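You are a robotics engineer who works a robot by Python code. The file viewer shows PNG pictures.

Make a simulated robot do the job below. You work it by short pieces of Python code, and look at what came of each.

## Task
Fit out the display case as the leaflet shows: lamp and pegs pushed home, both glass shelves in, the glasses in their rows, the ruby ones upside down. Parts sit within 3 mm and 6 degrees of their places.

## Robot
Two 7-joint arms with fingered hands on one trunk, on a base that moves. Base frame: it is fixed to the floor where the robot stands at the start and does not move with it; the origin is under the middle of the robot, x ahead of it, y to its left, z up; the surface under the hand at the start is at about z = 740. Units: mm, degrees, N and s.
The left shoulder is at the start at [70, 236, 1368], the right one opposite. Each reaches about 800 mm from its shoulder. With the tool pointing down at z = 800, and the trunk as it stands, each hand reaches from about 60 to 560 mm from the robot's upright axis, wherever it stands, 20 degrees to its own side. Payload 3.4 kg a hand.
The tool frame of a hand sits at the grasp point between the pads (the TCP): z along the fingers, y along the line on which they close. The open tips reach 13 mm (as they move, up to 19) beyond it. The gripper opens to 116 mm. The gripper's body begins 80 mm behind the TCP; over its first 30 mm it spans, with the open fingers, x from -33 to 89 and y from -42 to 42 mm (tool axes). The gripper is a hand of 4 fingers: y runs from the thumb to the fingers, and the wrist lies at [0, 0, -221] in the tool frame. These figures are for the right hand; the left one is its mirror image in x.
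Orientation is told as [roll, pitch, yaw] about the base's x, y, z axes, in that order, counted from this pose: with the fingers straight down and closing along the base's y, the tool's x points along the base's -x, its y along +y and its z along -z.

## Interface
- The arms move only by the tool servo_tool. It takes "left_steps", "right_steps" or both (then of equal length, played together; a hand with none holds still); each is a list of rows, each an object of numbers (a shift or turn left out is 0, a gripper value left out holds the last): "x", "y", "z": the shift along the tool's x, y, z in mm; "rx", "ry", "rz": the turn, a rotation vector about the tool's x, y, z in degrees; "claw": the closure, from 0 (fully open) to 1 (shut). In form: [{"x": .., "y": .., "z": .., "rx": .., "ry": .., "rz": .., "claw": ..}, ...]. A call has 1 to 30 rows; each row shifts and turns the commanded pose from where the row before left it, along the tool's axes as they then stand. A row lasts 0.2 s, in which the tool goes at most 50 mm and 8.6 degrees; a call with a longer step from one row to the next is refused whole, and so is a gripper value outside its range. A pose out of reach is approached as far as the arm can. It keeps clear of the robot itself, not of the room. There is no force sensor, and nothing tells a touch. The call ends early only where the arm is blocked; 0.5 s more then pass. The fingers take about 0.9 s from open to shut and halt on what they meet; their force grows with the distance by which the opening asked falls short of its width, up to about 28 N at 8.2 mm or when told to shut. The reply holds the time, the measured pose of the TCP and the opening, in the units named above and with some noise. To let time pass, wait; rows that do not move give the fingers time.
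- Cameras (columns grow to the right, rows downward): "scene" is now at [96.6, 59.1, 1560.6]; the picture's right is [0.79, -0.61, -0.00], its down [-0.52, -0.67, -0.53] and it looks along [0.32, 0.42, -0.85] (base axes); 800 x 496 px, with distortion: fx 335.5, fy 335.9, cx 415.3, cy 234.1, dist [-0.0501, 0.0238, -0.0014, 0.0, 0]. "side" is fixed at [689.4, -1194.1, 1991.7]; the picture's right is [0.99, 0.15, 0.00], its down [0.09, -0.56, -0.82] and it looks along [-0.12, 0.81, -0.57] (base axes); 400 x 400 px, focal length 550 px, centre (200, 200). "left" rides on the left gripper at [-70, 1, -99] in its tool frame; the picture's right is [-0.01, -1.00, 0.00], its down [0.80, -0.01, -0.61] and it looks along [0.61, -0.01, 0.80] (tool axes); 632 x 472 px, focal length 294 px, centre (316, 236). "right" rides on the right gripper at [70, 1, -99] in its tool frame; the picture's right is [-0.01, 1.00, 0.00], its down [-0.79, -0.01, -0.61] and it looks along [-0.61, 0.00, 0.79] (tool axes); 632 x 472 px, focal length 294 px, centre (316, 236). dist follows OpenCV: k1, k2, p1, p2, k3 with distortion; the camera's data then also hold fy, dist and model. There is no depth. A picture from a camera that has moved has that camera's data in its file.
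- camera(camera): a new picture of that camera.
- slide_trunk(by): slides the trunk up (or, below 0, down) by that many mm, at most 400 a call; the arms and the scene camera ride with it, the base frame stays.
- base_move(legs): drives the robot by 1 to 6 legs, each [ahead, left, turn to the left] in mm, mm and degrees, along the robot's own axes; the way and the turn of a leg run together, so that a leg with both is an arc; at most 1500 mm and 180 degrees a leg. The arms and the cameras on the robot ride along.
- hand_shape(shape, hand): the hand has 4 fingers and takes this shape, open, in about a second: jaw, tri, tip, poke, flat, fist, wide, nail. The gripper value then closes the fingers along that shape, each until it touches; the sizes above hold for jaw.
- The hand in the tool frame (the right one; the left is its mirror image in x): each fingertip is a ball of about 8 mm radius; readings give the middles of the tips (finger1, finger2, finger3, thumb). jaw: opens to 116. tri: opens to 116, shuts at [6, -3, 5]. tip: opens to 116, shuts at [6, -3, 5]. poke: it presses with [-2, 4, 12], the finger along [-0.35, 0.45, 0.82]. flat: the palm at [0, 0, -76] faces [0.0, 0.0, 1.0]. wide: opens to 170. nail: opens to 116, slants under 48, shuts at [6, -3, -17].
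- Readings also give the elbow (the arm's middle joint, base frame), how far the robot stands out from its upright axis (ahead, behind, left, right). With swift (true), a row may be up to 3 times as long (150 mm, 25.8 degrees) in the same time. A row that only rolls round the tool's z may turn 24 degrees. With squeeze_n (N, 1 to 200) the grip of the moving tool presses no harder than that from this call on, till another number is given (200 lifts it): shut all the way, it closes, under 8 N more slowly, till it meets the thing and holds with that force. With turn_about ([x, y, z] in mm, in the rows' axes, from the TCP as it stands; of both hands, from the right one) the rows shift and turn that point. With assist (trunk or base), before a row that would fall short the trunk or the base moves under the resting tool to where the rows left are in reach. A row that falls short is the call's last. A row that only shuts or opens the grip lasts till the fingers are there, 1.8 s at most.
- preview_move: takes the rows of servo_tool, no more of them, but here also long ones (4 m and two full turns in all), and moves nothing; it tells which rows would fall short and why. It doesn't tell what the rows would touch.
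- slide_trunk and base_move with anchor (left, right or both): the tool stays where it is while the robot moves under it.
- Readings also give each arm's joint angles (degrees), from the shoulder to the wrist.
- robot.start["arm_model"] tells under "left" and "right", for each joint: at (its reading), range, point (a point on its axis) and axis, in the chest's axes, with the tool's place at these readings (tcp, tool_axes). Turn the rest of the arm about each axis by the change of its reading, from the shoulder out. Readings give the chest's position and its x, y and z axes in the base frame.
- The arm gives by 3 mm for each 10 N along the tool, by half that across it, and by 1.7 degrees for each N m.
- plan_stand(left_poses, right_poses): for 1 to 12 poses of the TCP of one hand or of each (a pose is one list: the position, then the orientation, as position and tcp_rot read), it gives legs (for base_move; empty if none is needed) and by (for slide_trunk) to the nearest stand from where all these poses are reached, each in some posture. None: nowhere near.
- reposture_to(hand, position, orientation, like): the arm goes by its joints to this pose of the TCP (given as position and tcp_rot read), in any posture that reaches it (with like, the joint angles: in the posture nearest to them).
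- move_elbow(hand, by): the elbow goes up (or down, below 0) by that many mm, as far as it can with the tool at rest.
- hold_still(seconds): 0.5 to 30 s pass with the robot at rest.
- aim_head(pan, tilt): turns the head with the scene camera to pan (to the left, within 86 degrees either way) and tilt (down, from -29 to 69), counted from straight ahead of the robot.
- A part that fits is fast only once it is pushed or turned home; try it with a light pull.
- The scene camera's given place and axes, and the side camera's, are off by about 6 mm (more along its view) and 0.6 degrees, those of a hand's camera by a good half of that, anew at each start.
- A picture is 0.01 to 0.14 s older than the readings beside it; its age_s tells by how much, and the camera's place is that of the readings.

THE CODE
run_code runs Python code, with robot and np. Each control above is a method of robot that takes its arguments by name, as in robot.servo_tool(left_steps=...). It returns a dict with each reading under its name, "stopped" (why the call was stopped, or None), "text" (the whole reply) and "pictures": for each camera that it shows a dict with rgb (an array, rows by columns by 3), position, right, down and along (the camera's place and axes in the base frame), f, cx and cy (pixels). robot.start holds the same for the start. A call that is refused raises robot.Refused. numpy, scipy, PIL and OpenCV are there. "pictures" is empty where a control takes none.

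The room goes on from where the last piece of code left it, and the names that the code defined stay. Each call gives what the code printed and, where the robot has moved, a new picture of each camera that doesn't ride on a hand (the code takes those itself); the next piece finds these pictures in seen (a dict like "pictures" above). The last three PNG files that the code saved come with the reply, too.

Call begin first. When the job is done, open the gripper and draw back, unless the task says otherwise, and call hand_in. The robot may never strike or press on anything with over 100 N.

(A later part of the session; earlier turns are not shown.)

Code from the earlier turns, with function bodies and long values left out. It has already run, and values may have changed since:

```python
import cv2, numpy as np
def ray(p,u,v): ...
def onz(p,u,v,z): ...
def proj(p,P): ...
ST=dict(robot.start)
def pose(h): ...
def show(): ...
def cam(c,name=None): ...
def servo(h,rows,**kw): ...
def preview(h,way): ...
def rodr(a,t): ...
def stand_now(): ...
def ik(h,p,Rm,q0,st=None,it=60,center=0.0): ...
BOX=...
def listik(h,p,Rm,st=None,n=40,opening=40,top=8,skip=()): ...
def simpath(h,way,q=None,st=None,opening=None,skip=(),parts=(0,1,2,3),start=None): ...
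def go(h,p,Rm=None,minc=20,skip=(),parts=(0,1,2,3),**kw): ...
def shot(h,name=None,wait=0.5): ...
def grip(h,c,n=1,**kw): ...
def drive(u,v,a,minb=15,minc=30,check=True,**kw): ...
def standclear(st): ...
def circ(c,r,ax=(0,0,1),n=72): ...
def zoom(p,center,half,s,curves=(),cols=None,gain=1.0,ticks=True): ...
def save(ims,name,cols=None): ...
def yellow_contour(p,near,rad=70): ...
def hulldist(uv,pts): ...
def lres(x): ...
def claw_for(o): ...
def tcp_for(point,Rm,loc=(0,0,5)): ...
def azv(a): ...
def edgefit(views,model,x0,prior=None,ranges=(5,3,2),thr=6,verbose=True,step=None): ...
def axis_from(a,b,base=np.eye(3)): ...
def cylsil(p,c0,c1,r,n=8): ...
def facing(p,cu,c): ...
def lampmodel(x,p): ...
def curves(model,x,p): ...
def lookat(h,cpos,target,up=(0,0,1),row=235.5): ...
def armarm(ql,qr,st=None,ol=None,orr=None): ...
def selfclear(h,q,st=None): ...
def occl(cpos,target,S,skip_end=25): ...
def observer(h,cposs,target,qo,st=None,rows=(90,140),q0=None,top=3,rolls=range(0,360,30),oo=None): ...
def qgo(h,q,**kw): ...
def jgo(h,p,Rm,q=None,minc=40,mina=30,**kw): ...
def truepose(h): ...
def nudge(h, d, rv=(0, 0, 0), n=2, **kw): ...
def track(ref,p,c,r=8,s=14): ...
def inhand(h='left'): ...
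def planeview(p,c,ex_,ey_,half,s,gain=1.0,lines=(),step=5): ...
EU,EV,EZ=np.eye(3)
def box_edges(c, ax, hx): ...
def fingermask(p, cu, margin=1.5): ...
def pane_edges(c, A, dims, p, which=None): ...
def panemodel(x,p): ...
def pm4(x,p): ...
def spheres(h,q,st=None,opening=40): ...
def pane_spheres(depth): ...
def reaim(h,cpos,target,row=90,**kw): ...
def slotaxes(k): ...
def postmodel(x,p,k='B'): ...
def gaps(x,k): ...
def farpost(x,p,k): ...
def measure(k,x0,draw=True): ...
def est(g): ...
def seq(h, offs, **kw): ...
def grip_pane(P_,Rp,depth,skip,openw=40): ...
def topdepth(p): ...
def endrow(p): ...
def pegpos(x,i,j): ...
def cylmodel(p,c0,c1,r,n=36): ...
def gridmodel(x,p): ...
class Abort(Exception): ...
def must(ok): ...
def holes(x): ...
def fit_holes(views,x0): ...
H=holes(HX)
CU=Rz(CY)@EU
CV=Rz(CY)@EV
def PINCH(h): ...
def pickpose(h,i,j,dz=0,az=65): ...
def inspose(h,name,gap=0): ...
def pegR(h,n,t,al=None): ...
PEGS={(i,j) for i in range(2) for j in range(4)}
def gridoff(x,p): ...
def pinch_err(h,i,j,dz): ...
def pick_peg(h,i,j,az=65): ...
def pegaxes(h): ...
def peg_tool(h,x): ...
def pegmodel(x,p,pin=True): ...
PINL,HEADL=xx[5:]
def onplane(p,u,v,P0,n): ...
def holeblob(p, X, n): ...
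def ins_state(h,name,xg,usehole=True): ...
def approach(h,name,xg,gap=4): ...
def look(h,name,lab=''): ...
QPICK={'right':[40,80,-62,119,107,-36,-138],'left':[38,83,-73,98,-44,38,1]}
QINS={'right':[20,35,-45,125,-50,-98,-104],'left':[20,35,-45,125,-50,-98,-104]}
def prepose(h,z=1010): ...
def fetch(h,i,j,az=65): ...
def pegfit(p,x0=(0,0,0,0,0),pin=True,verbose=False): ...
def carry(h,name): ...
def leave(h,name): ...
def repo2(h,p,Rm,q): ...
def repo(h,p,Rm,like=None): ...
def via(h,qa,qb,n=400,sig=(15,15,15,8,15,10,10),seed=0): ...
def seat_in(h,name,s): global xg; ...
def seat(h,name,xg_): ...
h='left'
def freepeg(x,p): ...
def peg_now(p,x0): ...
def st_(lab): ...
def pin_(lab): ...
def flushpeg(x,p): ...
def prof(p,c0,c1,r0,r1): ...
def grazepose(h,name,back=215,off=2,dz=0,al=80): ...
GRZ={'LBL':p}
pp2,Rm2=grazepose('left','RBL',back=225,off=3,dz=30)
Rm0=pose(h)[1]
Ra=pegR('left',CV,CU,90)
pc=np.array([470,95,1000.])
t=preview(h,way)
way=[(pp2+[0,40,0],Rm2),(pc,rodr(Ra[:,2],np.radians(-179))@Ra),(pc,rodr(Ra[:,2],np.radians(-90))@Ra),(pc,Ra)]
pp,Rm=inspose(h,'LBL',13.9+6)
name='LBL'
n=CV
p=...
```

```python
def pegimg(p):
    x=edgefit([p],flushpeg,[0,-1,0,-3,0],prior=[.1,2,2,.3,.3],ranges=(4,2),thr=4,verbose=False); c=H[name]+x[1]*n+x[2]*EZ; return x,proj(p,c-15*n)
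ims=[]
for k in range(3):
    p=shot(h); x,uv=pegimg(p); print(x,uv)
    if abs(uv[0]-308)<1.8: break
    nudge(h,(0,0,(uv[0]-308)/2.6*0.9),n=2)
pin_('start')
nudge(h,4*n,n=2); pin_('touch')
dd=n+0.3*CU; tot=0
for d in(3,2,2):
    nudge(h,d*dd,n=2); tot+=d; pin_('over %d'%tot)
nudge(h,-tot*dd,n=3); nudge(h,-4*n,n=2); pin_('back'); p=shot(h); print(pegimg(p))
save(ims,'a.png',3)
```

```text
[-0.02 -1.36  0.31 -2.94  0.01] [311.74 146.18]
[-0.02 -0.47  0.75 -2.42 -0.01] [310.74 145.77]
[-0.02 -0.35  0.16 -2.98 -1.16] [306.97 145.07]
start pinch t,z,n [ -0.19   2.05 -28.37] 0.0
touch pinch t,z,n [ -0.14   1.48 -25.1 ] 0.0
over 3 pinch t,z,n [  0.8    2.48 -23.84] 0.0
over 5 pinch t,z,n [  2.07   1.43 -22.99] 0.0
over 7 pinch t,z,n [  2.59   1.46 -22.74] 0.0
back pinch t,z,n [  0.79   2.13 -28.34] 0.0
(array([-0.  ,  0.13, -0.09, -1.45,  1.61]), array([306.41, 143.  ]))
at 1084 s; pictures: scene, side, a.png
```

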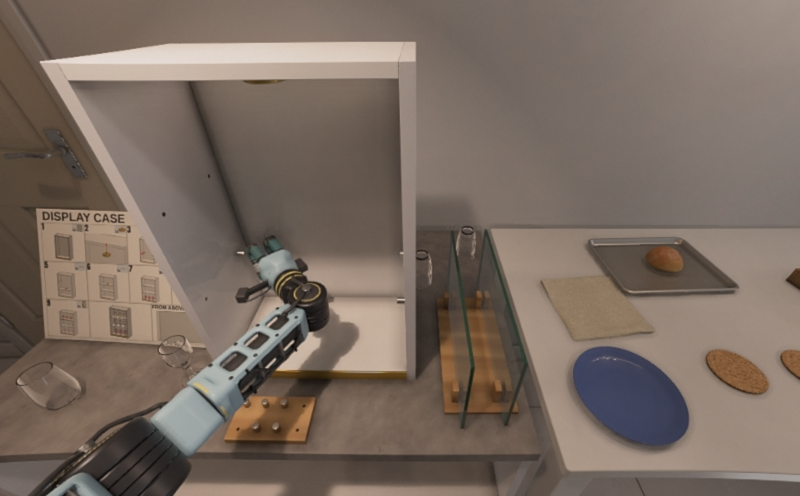

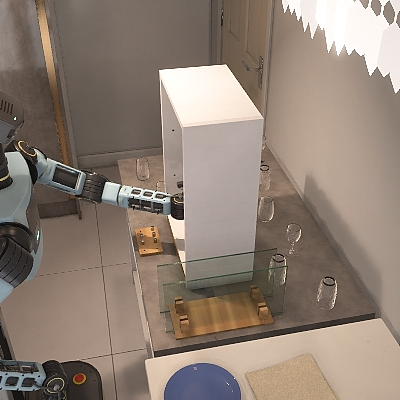

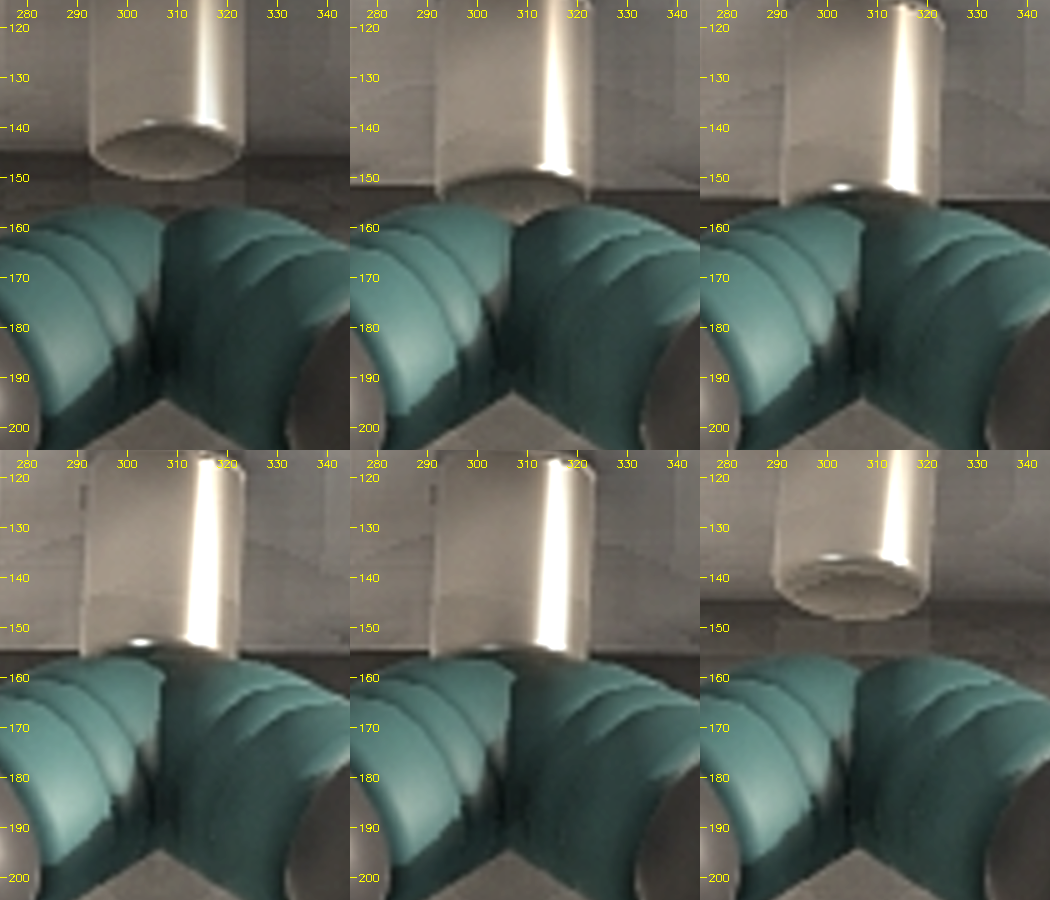

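```python
def graze(h,name,**kw):
    n=CV if name[0]=='L' else -CV; pp,Rm=grazepose(h,name,**kw)
    must(go(h,pp-50*n,Rm,minc=8,quiet=True)); must(go(h,pp,Rm,minc=8,mm=15,quiet=True)); p=shot(h); GRZ[name]=p; return p
must(go(h,pose(h)[0]-20*CU-35*CV,minc=0,quiet=True))
p=graze(h,'LBL'); print(p['position'])
save([p['rgb'],zoom(p,H['LBL']-7*CV,(25,20),12,gain=1.2)],'a.png',2)
```

```text
[396.79 278.23 937.53]
at 1089 s; pictures: scene, side, a.png
```

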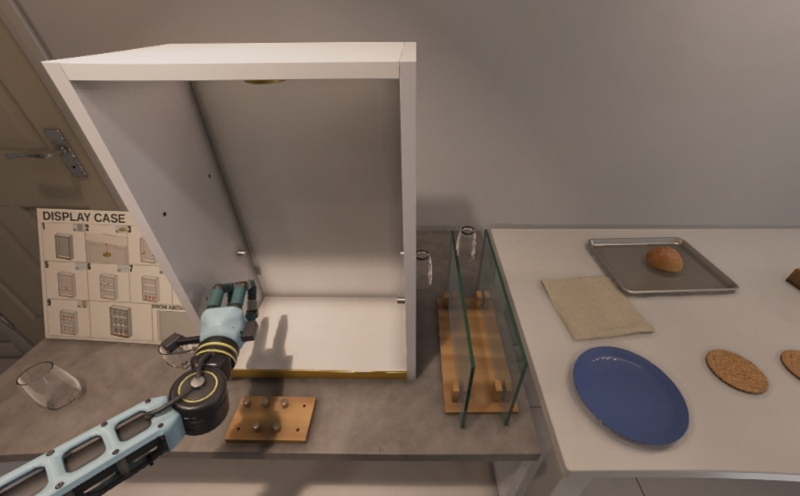

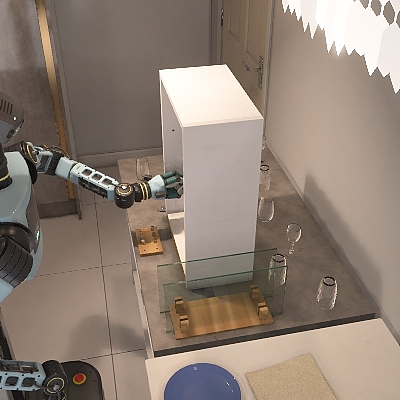

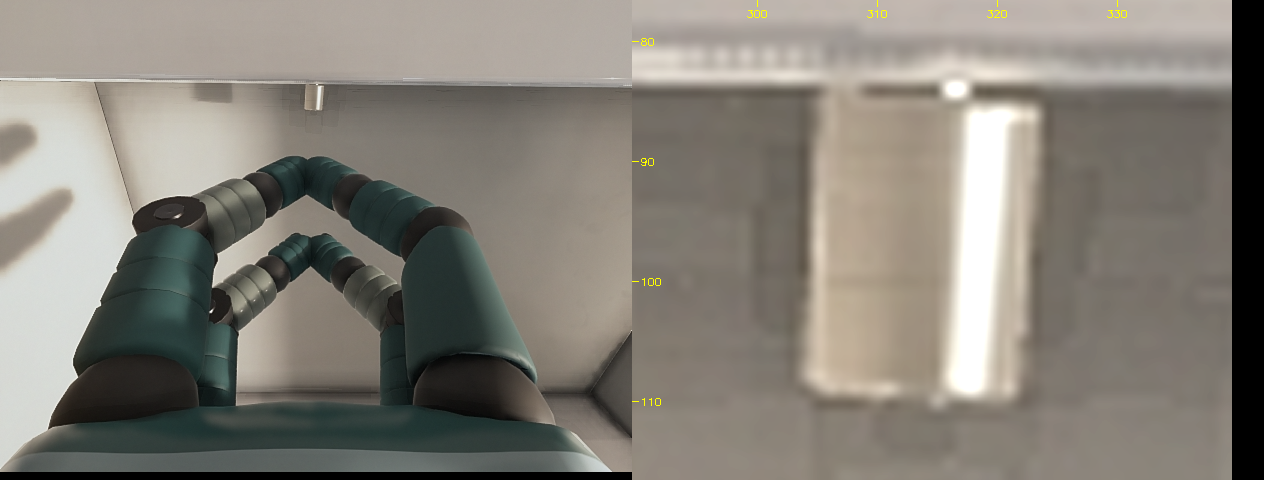

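```python
grip(h,claw_for(24),squeeze_n=200)
pp,Rm=inspose(h,'LBL',55); must(go(h,pp-20*CU,Rm,minc=10,quiet=True))
pp,Rm=inspose(h,'LBL',20); must(go(h,pp-2*CU,Rm,minc=2,mm=15,quiet=True))
ims=[]
def to_peg(h,name,gap,tol=0.7,tt=0.3,it=5):
    n=CV if name[0]=='L' else -CV
    for k in range(it):
        p=shot(h); x,uv=pegimg(p); pcn=p['tcp']+p['R']@PINCH(h)-H[name]
        e=np.array([tt-pcn@CU,x[2]-pcn[2],x[1]-10.2-gap-pcn@n]); print(' e',e,'peg',x)
        if np.abs(e).max()<tol: break
        nudge(h,(0.8 if np.abs(e).max()<4 else 1)*(e[0]*CU+e[1]*EZ+e[2]*n),n=2 if np.abs(e).max()<6 else 3)
    return p
to_peg(h,name,14,tol=1.2,it=2); p=to_peg(h,name,0); ims.append(zoom(p,(310,160),(35,45),5,gain=1.2))
servo(h,[{'claw':claw_for(15)}]); grip(h,1,squeeze_n=26); pin_('grip')
nudge(h,3*dd,n=2); pin_('over 3')
nudge(h,2*dd,n=2); pin_('over 5')
save(ims,'a.png',4)
```

```text
left at [600.07 195.07 940.2 ] err [ 1.08  1.96 -2.41] [ 0.07 -0.07  0.13] open 22.4
 e [2.51 0.45 3.28] peg [-0.01 -0.06 -0.56 -1.24  2.74]
 e [-0.71  0.75  0.55] peg [-0.01 -0.71  0.24 -1.02  2.78]
 e [-0.71  0.8  14.58] peg [-0.01 -0.69  0.28 -1.15  2.81]
 e [ 1.95  1.47 -0.18] peg [ 0.   -0.46 -0.13 -3.03  0.01]
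 e [ 0.23 -1.03 -0.26] peg [ 0.   -0.38 -0.89 -2.95  0.01]
 e [ 0.52 -1.69 -0.1 ] peg [ 0.   -0.34 -1.44 -1.02  0.09]
 e [-0.41 -0.04  1.35] peg [-0.   -0.79 -0.05 -0.89  1.33]
grip pinch t,z,n [  0.22  -0.3  -10.87] 14.1
over 3 pinch t,z,n [  0.65  -0.44 -10.08] 14.1
over 5 pinch t,z,n [  1.94   1.11 -11.16] 14.1
at 1108 s; pictures: scene, side, a.png
```

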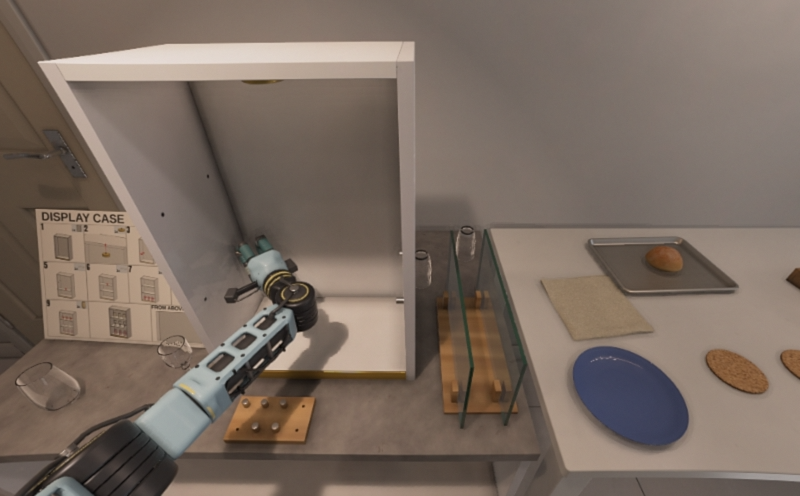

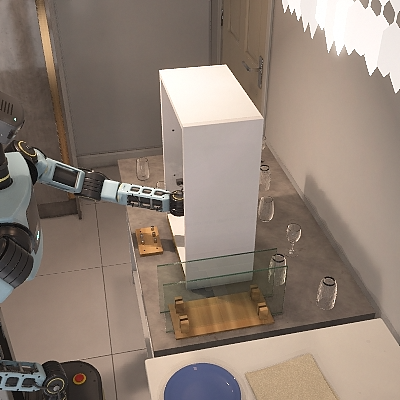

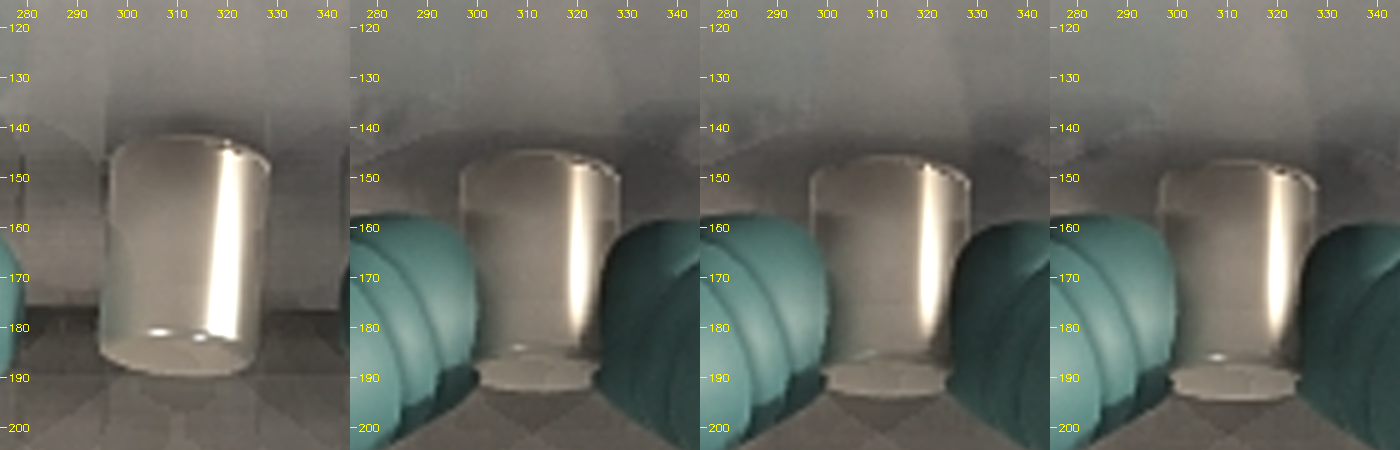

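```python
ims=[]
def rel(h,offs,rep=2):
    Rm=pose(h)[1]; rows=[]; last=np.zeros(3)
    for o in offs:
        d=Rm.T@(np.array(o,float)-last); last=np.array(o,float); rows+=[dict(x=d[0],y=d[1],z=d[2])]+[{}]*(rep-1)
    return servo(h,rows)
rel(h,[1.5*n-1.5*CU,1.5*n-3*CU,1.5*n-1.5*CU+1.5*EZ,1.5*n+0.5*CU,1.5*n-1.5*CU-1.5*EZ,1.5*n-1.2*CU]); pin_('wiggled')
nudge(h,-6*n-0.3*CU,n=3); pin_('unloaded')
grip(h,claw_for(24),squeeze_n=200); pin_('open')
nudge(h,-20*n-3*CU,n=3)
must(go(h,pose(h)[0]-20*CU-30*CV,minc=0,quiet=True))
p=graze(h,'LBL',off=2.5); print(p['position'])
save(ims+[zoom(p,H['LBL']-7*CV,(20,20),11,gain=1.2)],'a.png',4)
```

```text
wiggled pinch t,z,n [  1.9    0.87 -10.74] 14.1
unloaded pinch t,z,n [  2.01   0.79 -11.44] 14.0
open pinch t,z,n [  1.11  -0.76 -10.25] 22.0
left at [503.55 174.12 934.9 ] err [1.56 0.85 2.46] [-0.02  0.1  -0.37] open 24.3
[395.33 278.14 938.66]
at 1122 s; pictures: scene, side, a.png
```

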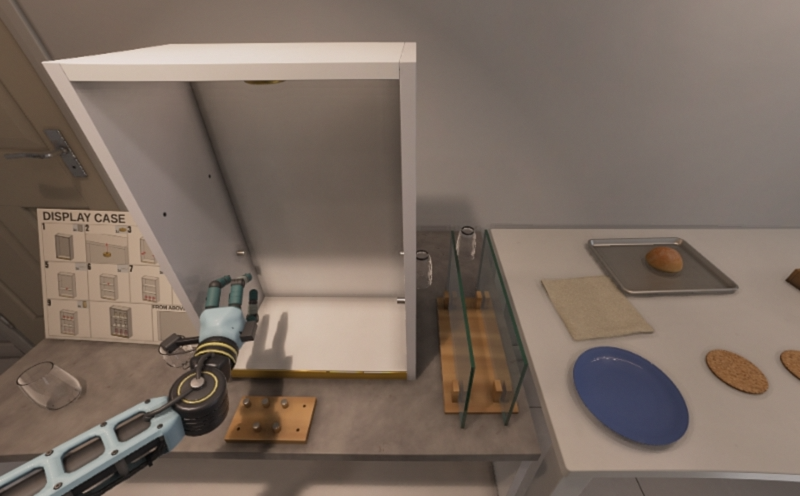

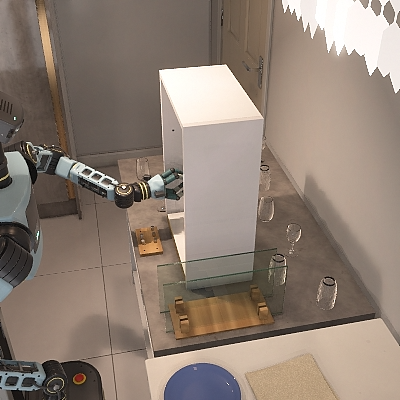

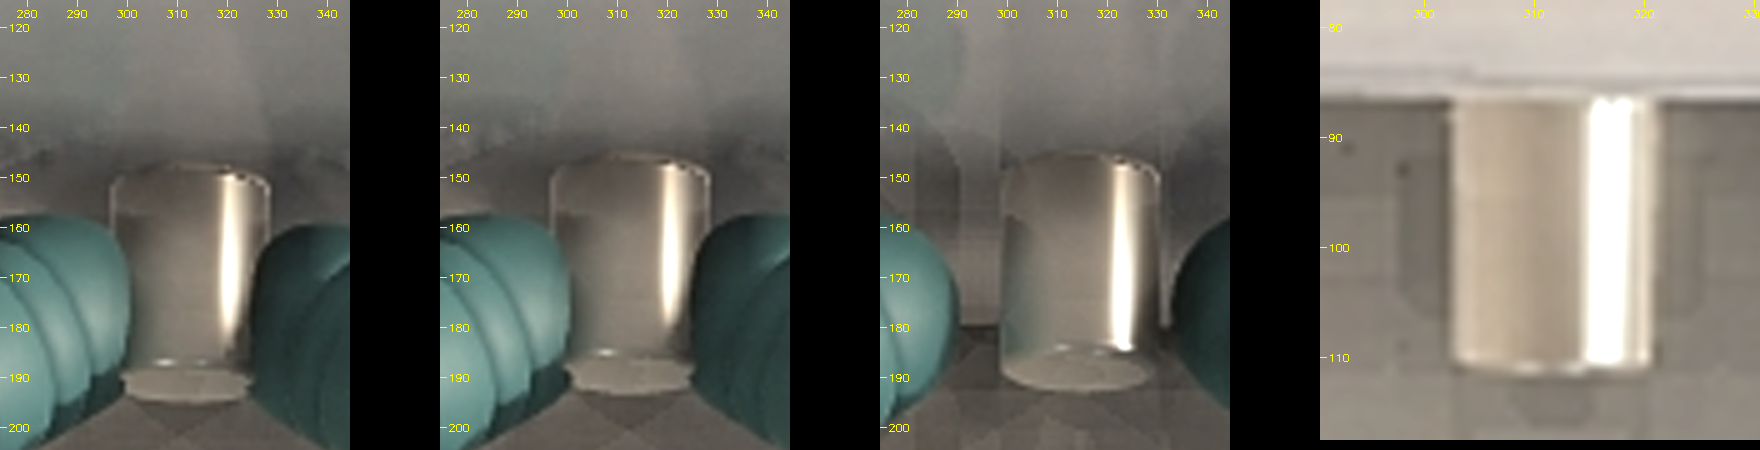

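```python
nudge(h,-2.5*n,n=2); p=shot(h); print(p['position'])
save([zoom(p,H['LBL']-7*CV,(25,20),12,gain=1.1)],'a.png')
```

```text
[395.78 275.15 937.41]
at 1123 s; pictures: scene, side, a.png
```

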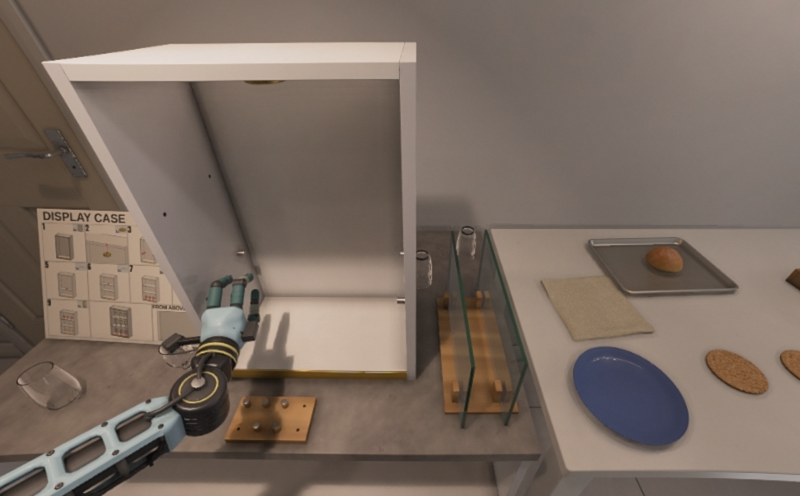

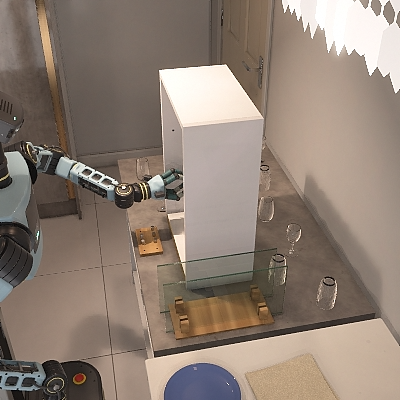

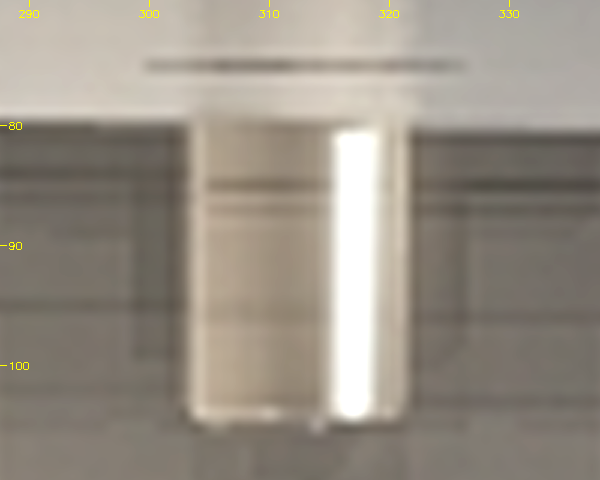

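```python
for k in H:
    if k[0]=='L': H[k]=H[k]+0.5*CU-0.2*CV
def ins2(h,name,xg):
    n=CV if name[0]=='L' else -CV; p=shot(h)
    x2=edgefit([p],lambda x,p:pegmodel(x,p,True),xg,prior=[.02,.7,.7,.05,2],ranges=(3,2),thr=4,verbose=False)
    s,a=peg_tool(h,x2); s=p['tcp']+p['R']@s; a=p['R']@a; tip=s+PINL*a; X=H[name].copy(); b=holeblob(p,X,n); corr=None
    if b:
        o,d=ray(p,*b); Y=o+d*((X-o)@CU)/(d@CU); corr=np.array([(Y-X)[2],(Y-X)@n]); X=Y
    e=X-tip
    return dict(p=p,xg=x2,e=np.array([e@CU,e[2],e@n]),corr=corr,n=n,tz=np.degrees(a[2]))
def approach(h,name,xg,gap=4):
    pp,Rm=inspose(h,name,PINL+10); n=CV if name[0]=='L' else -CV; xg=np.array(xg,float); xg[3]=0; xg[0]=np.clip(xg[0],-0.6,0.6)
    must(go(h,pp-3*CU,Rm,mm=15,minc=2,quiet=True)); cs=[]
    for k in range(6):
        s=ins2(h,name,xg); print(' e(t,z,n)',s['e'],'tilt z',round(s['tz'],1),'xg',s['xg'],'corr z,n',s['corr']); e=s['e']
        if s['corr'] is not None: cs.append(s['corr'])
        if s['corr'] is not None and abs(e[0])<0.8 and abs(e[1])<0.7 and abs(e[2]-gap)<1.5: break
        rv=np.cross(n,EZ)*(-s['tz']) if k==0 and abs(s['tz'])>1.2 else (0,0,0)
        nudge(h,(e[0]*CU+e[1]*EZ+(e[2]-gap)*n)*(0.7 if k else 1),rv,n=3 if k==0 else 2)
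    s['cm']=np.mean(cs,0) if cs else None; return s
def pinch(h,name,lab):
    n=CV if name[0]=='L' else -CV; p=shot(h); pc=p['tcp']+p['R']@PINCH(h)-H[name]; v=np.array([pc@CU,pc[2],pc@n])
    print('  ',lab,'pinch t,z,n',v,ST[h+'_opening']); return p,v
def seat(h,name,xg_):
    s=approach(h,name,xg_); n=s['n']; e=s['e']; must(abs(e[0])<1.5 and abs(e[1])<1.2 and s['cm'] is not None); w=s['cm'][1]; home=w-10.2-s['xg'][2]
    Z=lambda p:ims.append(zoom(p,(310,155),(30,45),4,gain=1.25)); Z(s['p']); print('home',home)
    nudge(h,(e[2]+3.5)*n+0.7*(e[0]*CU+e[1]*EZ),n=4); p,v=pinch(h,name,'in'); Z(p); over=-5.6
    x2=pegfit(p,s['xg'],pin=False); must(v[2]>home-7.5 and abs(x2[2]-s['xg'][2])<1.5)
    dd=n+0.15*CU
    for d in(4,3,2,2,2,1.5):
        nudge(h,d*dd,n=2); over+=d; p,v=pinch(h,name,'over %.1f'%over)
        if v[2]>home-0.8 and over>3: break
    Z(p); ex_=max(6.5-over,0.5); over+=ex_
    rel(h,[ex_*n-1.5*CU,ex_*n+1.5*EZ,ex_*n+1.5*CU,ex_*n-1.5*EZ,ex_*n]); p,v=pinch(h,name,'wiggled'); Z(p)
    nudge(h,-(over-1.5)*dd,n=3); grip(h,1,n=2,squeeze_n=4); nudge(h,-5*n,n=3); p,v=pinch(h,name,'pull'); Z(p)
    grip(h,claw_for(24),squeeze_n=200); nudge(h,-20*n-3*CU,n=3)
    BOX['peg'+name]=(tuple(np.minimum(H[name],H[name]-14.7*n)-[6,0,6]),tuple(np.maximum(H[name],H[name]-14.7*n)+[6,0,6]))
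def check(h,name,**kw):
    n=CV if name[0]=='L' else -CV
    must(go(h,pose(h)[0]-20*CU-30*n,minc=0,quiet=True))
    p=graze(h,name,**dict(dict(off=5,back=215 if name[1]=='B' else 100),**kw)); ims.append(zoom(p,H[name]-7*n,(20,20) if name[1]=='B' else (40,40),9 if name[1]=='B' else 4.5,gain=1.1)); return p
def fetch(h,i,j,az=65,sq=26):
    grip(h,claw_for(23),squeeze_n=200)
    pp,Rm=pickpose(h,i,j,130,az); ph=pp+[0,(20 if h=='right' else -20),0]
    if np.linalg.norm(pose(h)[0]-ph)>5: must(go(h,ph,Rm,minc=20,quiet=True))
    pp,Rm=pickpose(h,i,j,18,az); must(go(h,pp,Rm,mm=20,minc=10,skip=('block',),quiet=True))
    p,x=pick_peg(h,i,j,az)
    servo(h,[{'claw':claw_for(15)}]); o=grip(h,1,squeeze_n=sq)
    nudge(h,(0,0,10),n=4); nudge(h,(0,0,14),n=3); p3=shot(h); PEGS.discard((i,j))
    xg=edgefit([p3],pegmodel,[0,-0.5 if h=='right' else 0,-0.3,0,0],prior=[.3,1,1,1,3],ranges=(4,2,2),thr=4); print('opening',o,ST[h+'_opening'])
    ims.append(zoom(p3,(310,155),(30,45),4,curves(pegmodel,xg,p3),gain=1.2)); must(11<ST[h+'_opening']<15 and abs(xg[3])<6 and abs(xg[4])<6)
    must(go(h,ph,Rm,mm=25,minc=5,skip=('block',),quiet=True)); return xg
pm,Rp=prepose(h); must(go(h,pose(h)[0]-50*CV,minc=8,quiet=True)); must(go(h,pm,Rp,minc=15)); show()
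# look for a Cartesian way between the two postures
pp,Rm=pickpose(h,1,3,130); ph=pp+[0,-20,0]
listik(h,ph,Rm,opening=23); print(); listik(h,*pickpose(h,1,3,0),opening=23,skip=('block',))
print(simpath(h,[(ph,Rm)]))
```

```text
left at [ 401.4   170.95 1010.4 ] err [ 0.28  0.99 -0.4 ] [0.   0.14 0.03] open 24.3
left C [ 401.4   170.95 1010.4 ] x [ 0.69 -0.73  0.  ] y [ 0. -0. -1.] z [0.73 0.69 0.  ] open 24.3 jaw q [21.4, 35.3, -48.7, 125.2, -53.3, -103.5, -108.3] elbow [ 79.29 268.48 936.5 ]
right C [  18.85 -453.25  584.2 ] x [-0.29  0.94 -0.19] y [ 0.96  0.27 -0.12] z [-0.06 -0.22 -0.97] open 25.0 jaw q [-54.8, 20.0, 0.3, 114.8, 0.4, -64.9, -0.5] elbow [-215.34 -441.42  980.4 ]
base [ -95.56 -110.37    0.4 ] chest z 1151.2 out [525.0, 263.0, 450.0, 391.0] t 1126.1
  [ 29  81 -39 102 -58  54  26] m 42 elb [  20.  393. 1109.] (34.1, 'case_l', 3) (76.7, 'case_l', 1)
  [ 57  84 -71 102 -52  51  23] m 42 elb [  24.  395. 1129.] (34.1, 'case_l', 3) (76.7, 'case_l', 1)
  [ 14  75 -20 102 -65  59  29] m 42 elb [  16.  388. 1082.] (34.1, 'case_l', 3) (76.7, 'case_l', 1)
  [  6  55   2 102 -85  78  34] m 37 elb [ 17. 350. 999.] (34.1, 'case_l', 3) (76.7, 'case_l', 1)
  [-39 109  13 102 -23  40   3] m 27 elb [  52.  383. 1207.] (34.2, 'case_l', 3) (76.7, 'case_l', 1)
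  [  59   84  -73  102  128  -51 -158] m 14 elb [  24.  395. 1130.] (34.1, 'case_l', 3) (76.8, 'case_l', 1)
  [  80   84  -95  102  131  -49 -159] m 13 elb [  27.  395. 1140.] (34.1, 'case_l', 3) (76.8, 'case_l', 1)
  [-37 135  -9 102  29  41 -34] m 12 elb [ 110.  321. 1288.] (34.2, 'case_l', 3) (76.8, 'case_l', 1)

  [ 26  70 -50  85 -55  49   6] m 59 elb [  38.  375. 1057.] (14.9, 'counter', 3) (83.8, 'case_l', 1)
  [ 47  73 -77  85 -43  44   0] m 59 elb [  53.  380. 1085.] (14.9, 'counter', 3) (83.8, 'case_l', 1)
  [  4  46  -4  85 -88  71  15] m 44 elb [ 13. 323. 964.] (15.0, 'counter', 3) (83.7, 'case_l', 1)
  [  75   73 -112   85  -27   39   -9] m 35 elb [  72.  379. 1114.] (14.9, 'counter', 3) (83.8, 'case_l', 1)
  [  90   70 -132   85  -15   38  -17] m 15 elb [  87.  375. 1133.] (14.9, 'counter', 3) (83.9, 'case_l', 1)
  [ 92  -1 136  85 106  86 -66] m 11 elb [ 248.  142. 1143.] (14.9, 'counter', 3) (83.7, 'case_l', 1)
  [ 75 -13 112  85 130 103 -57] m 10 elb [ 234.   92. 1070.] (14.9, 'counter', 3) (83.9, 'case_l', 1)
  [  19    3   39   85 -142  109   -2] m 6 elb [ 81. 157. 901.] (14.9, 'counter', 3) (83.8, 'case_l', 1)
(True, (33.8, 'case_l', 3), array([   7.58,   44.44,    8.67,  101.98,   86.76,  -87.11, -145.6 ]), 3.6504289498410287)
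at 1126 s; pictures: scene, side
```

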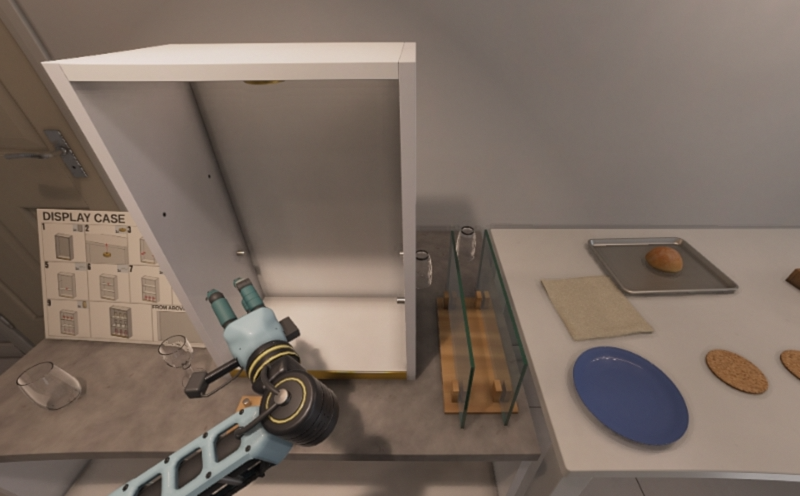

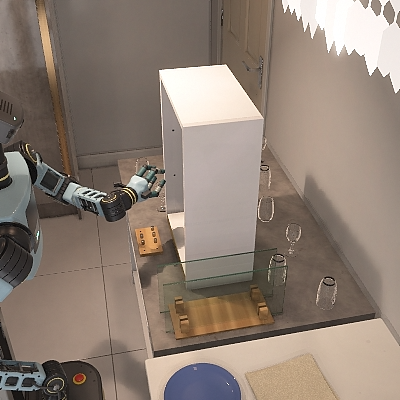

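```python
def flip(h,p,Rm,qs):
    # reposture with the base drawn back, then drive up again
    s0=stand_now(); q,ok=ik(h,p,Rm,qs); must(ok)
    must(drive(s0[0]-150,s0[1],s0[2],minc=10)); must(qgo(h,q,minc=35))
    must(drive(*STD[h],minc=15)); must(go(h,p,Rm,minc=15,quiet=True))
STD={'left':(-92,-110,0),'right':(-95,313,0)}
ims=[]
pp,Rm=pickpose(h,1,3,130); flip(h,pp+[-15,-35,0],Rm,QPICK[h])
xg=fetch(h,1,3)
save(ims,'a.png')
```

```text
base [-240.82 -108.42   -0.2 ]
left repo err [ 0.1  -0.9   0.21] [-0.05  0.09 -0.33] q [36.5, 59.9, -56.8, 116.4, -52.4, -27.7, -43.4]
left repo err [ 0.46 -0.95 -0.44] [ 0.24 -0.04 -0.05] q [52.0, 85.3, -65.9, 107.2, -54.6, 48.6, 25.9]
base [ -97.1  -107.96    0.2 ]
hover [ -1.03  -1.87 -20.35] [-0.55  0.21 -1.33]
 err t,y,z [-1.48 -0.48 -6.35] [-0.34  1.3  -0.54]
 err t,y,z [ 0.21 -0.31 -0.31] [-0.97  0.   -0.67]
edgefit [-0.9   0.03 -0.72 -0.29 -0.39] n 81 med 0.12 inl 0.89
opening 13.0 12.9
left at [381.38 182.45 906.7 ] err [1.63 1.48 3.96] [-0.21  0.21  0.11] open 12.9
at 1149 s; pictures: scene, side, a.png
```

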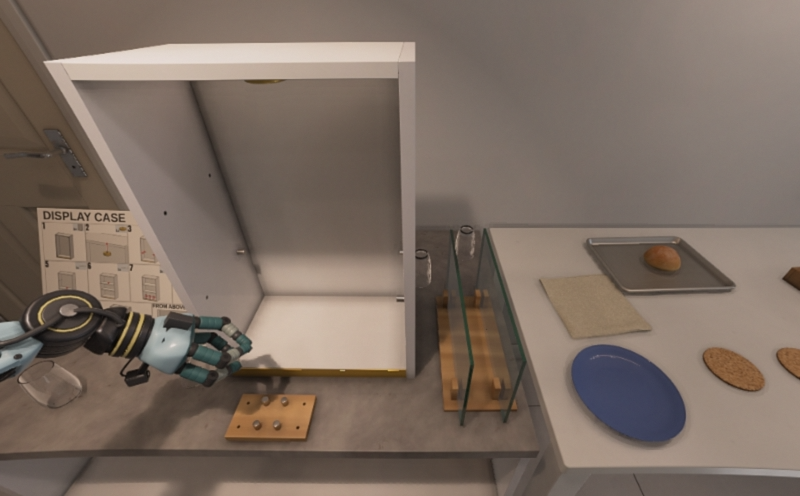

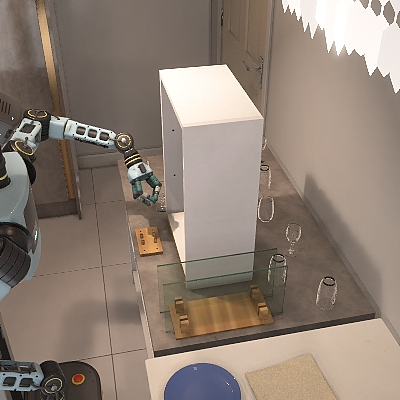

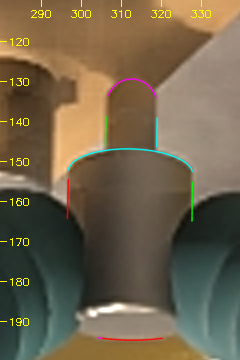

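```python
def carry(h,name):
    flip(h,*prepose(h),QINS[h]); pp,Rm=inspose(h,name,55); must(go(h,pp-20*CU,Rm,minc=10,quiet=True))
ims=[]
try:
    carry(h,'LFL'); seat(h,'LFL',xg); check(h,'LFL')
except Abort: print('ABORT')
save(ims,'a.png',6)
```

```text
base [-249.24 -110.56   -0.1 ]
left repo err [-0.5  -0.85 -0.96] [-0.25 -0.16  0.21] q [35.1, 58.9, -55.2, 114.0, -52.3, -25.8, -44.4]
REFUSED it found no way there; nothing moved
base [ -93.94 -107.24    0.2 ]
 e(t,z,n) [ 4.43  0.   10.9 ] tilt z -1.4 xg [-0.6  -0.56 -0.63 -0.    1.61] corr z,n [0.24 0.92]
 e(t,z,n) [-0.33 -0.74  3.74] tilt z 1.4 xg [-0.6  -0.32 -0.75 -0.    0.27] corr z,n [-0.1   0.23]
 e(t,z,n) [-0.29 -0.69  3.79] tilt z 1.3 xg [-0.6  -0.36 -0.73 -0.    0.43] corr z,n [-0.06  0.21]
home -9.019060945545391
   in pinch t,z,n [ -0.73  -0.48 -18.06] 11.7
ABORT
at 1168 s; pictures: scene, side, a.png
```

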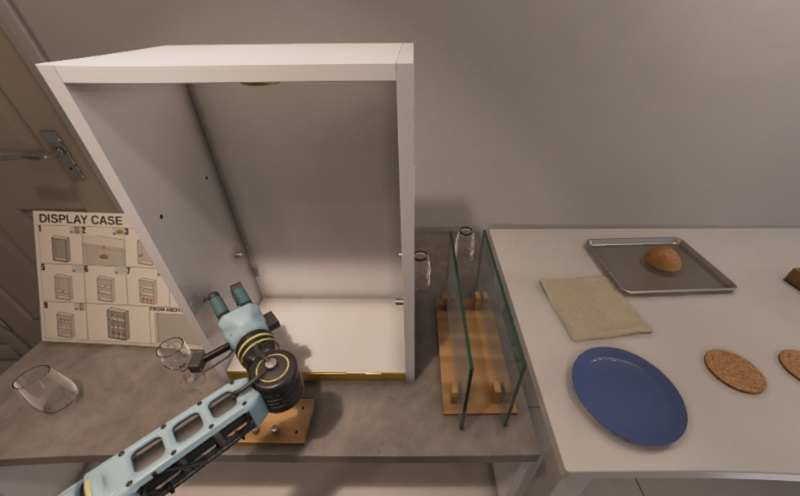

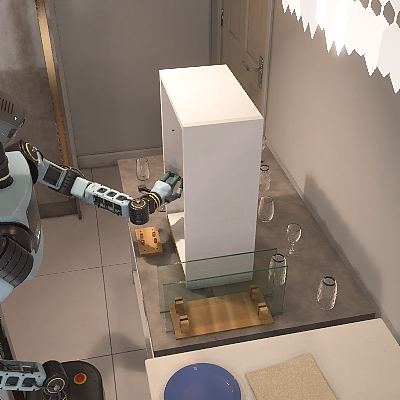

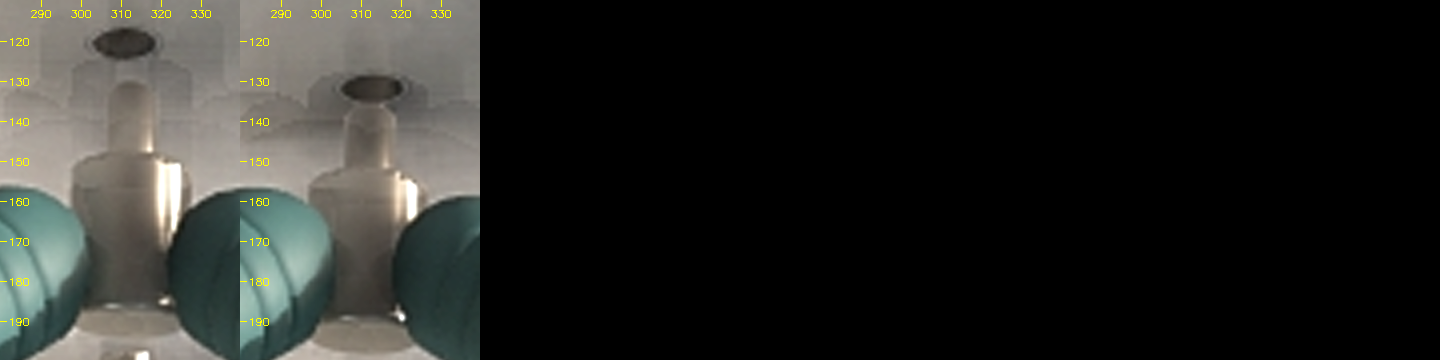

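```python
name='LFL'
nudge(h,-6*n,n=2,squeeze_n=14); p=shot(h,wait=0); print(ST[h+'_opening'],p['tips'])
ims=[zoom(p,(310,155),(35,50),8,gain=1.25)]
for x0 in(0,2,4):
    x=edgefit([p],lambda x,p:pegmodel(x,p,True),[x0,-1,-1,0,0],prior=[3,2,2,4,3],ranges=(4,2,2),thr=4)
ims.append(zoom(p,(310,155),(35,50),8,curves(pegmodel,x,p),gain=1.25)); save(ims,'a.png',2)
print(PINCH(h))
```

```text
9.7 [[-19.3  10.2   4.3]
 [ 18.6   6.2   2.4]
 [ 18.7  -6.8   2.6]
 [-18.2 -11.4   4.4]]
edgefit [ 3.74 -0.3   0.4   0.7   1.05] n 70 med 0.22 inl 0.76
edgefit [ 3.88 -0.22  0.41  0.54  0.83] n 68 med 0.21 inl 0.78
edgefit [ 4.07 -0.2   0.44  0.41  0.59] n 69 med 0.2 inl 0.75
[-19.    0.    4.5]
at 1170 s; pictures: scene, side, a.png
```

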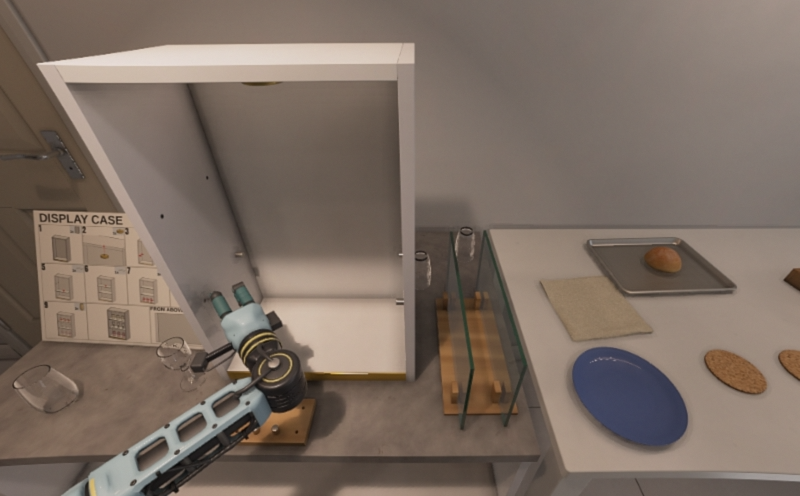

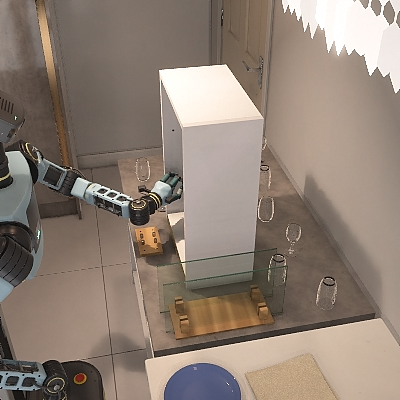

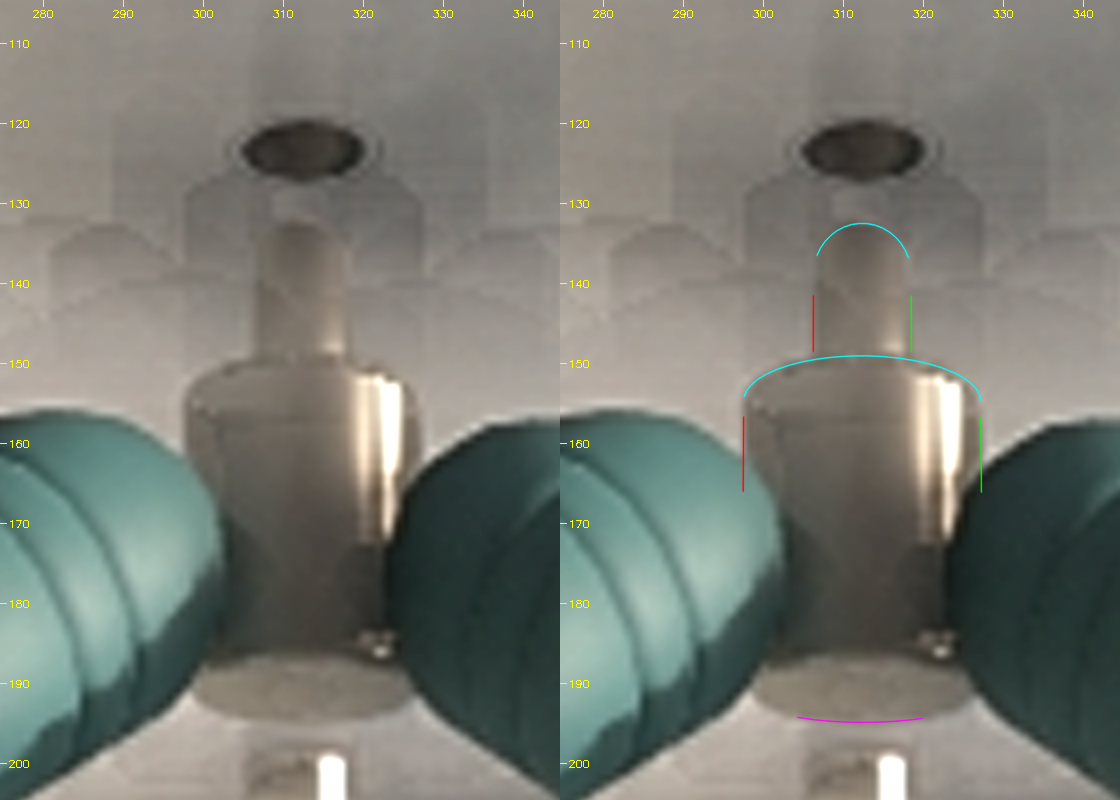

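```python
xg=x.copy(); xg[3]=0
ims=[]
def ins2(h,name,xg):
    n=CV if name[0]=='L' else -CV; p=shot(h)
    x2=edgefit([p],lambda x,p:pegmodel(x,p,True),xg,prior=[1,.7,.7,.05,2],ranges=(3,2),thr=4,verbose=False)
    s,a=peg_tool(h,x2); s=p['tcp']+p['R']@s; a=p['R']@a; tip=s+PINL*a; X=H[name].copy(); b=holeblob(p,X,n); corr=None
    if b:
        o,d=ray(p,*b); Y=o+d*((X-o)@CU)/(d@CU); corr=np.array([(Y-X)[2],(Y-X)@n]); X=Y
    e=X-tip
    return dict(p=p,xg=x2,e=np.array([e@CU,e[2],e@n]),corr=corr,n=n,tz=np.degrees(a[2]))
for k in range(4):
    s=ins2(h,name,xg); e=s['e']; print(e,s['xg'],s['corr'],ST[h+'_opening'])
    if abs(e[0])<0.9 and abs(e[1])<0.7 and k: break
    nudge(h,(e[0]*CU+e[1]*EZ+(e[2]-3)*n)*(0.7 if k else 1),n=2)
Z=lambda p:ims.append(zoom(p,(310,155),(30,45),5,gain=1.25)); Z(s['p'])
nudge(h,(e[2]+2.5)*n+0.6*(e[0]*CU+e[1]*EZ),n=3); p,v=pinch(h,name,'in'); Z(p)
save(ims,'a.png',2)
```

```text
[-4.27  0.12  1.94] [ 4.31 -0.19  0.52  0.    0.68] [0.45 0.58] 9.6
[0.43 0.54 1.85] [ 3.18 -0.22  0.19  0.    0.05] [ 0.01 -0.5 ] 9.5
   in pinch t,z,n [ -3.06  -0.04 -16.97] 0.0
at 1174 s; pictures: scene, side, a.png
```

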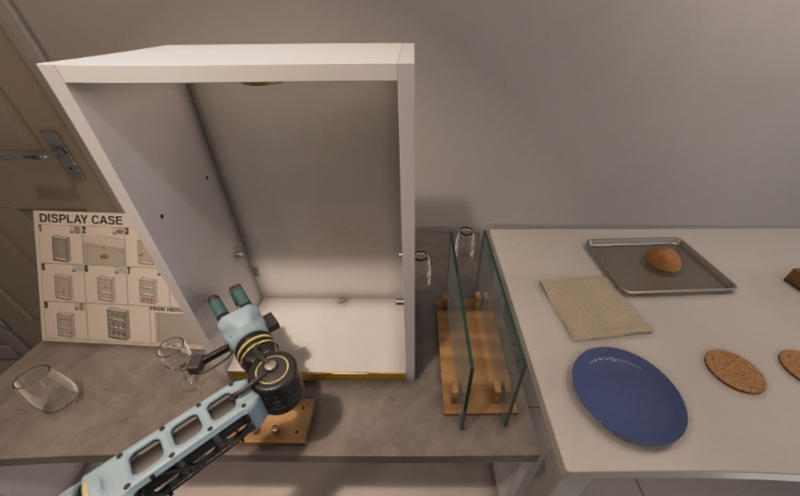

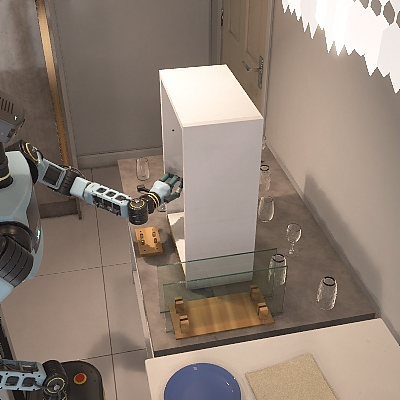

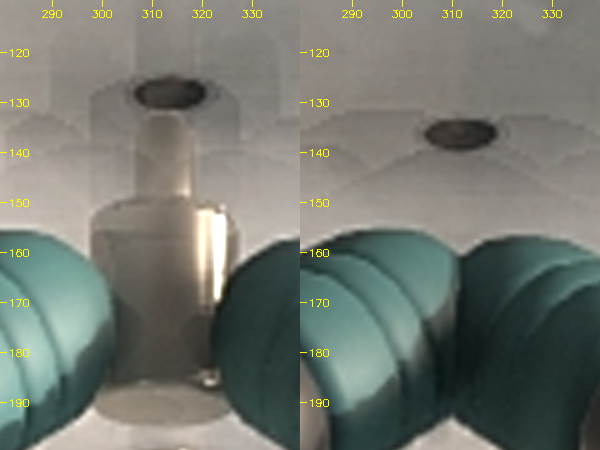

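```python
MISH=['peg for LFL slipped from the left pinch and fell onto the case floor']
nudge(h,-40*n-10*CU,n=4)
sc=cam('scene'); X=onz(sc,342,299,774); print(X)
save([zoom(sc,(342,299),(40,25),10,gain=1.2)],'a.png')
```

```text
[638.64  72.08 774.  ]
at 1175 s; pictures: scene, side, a.png
```

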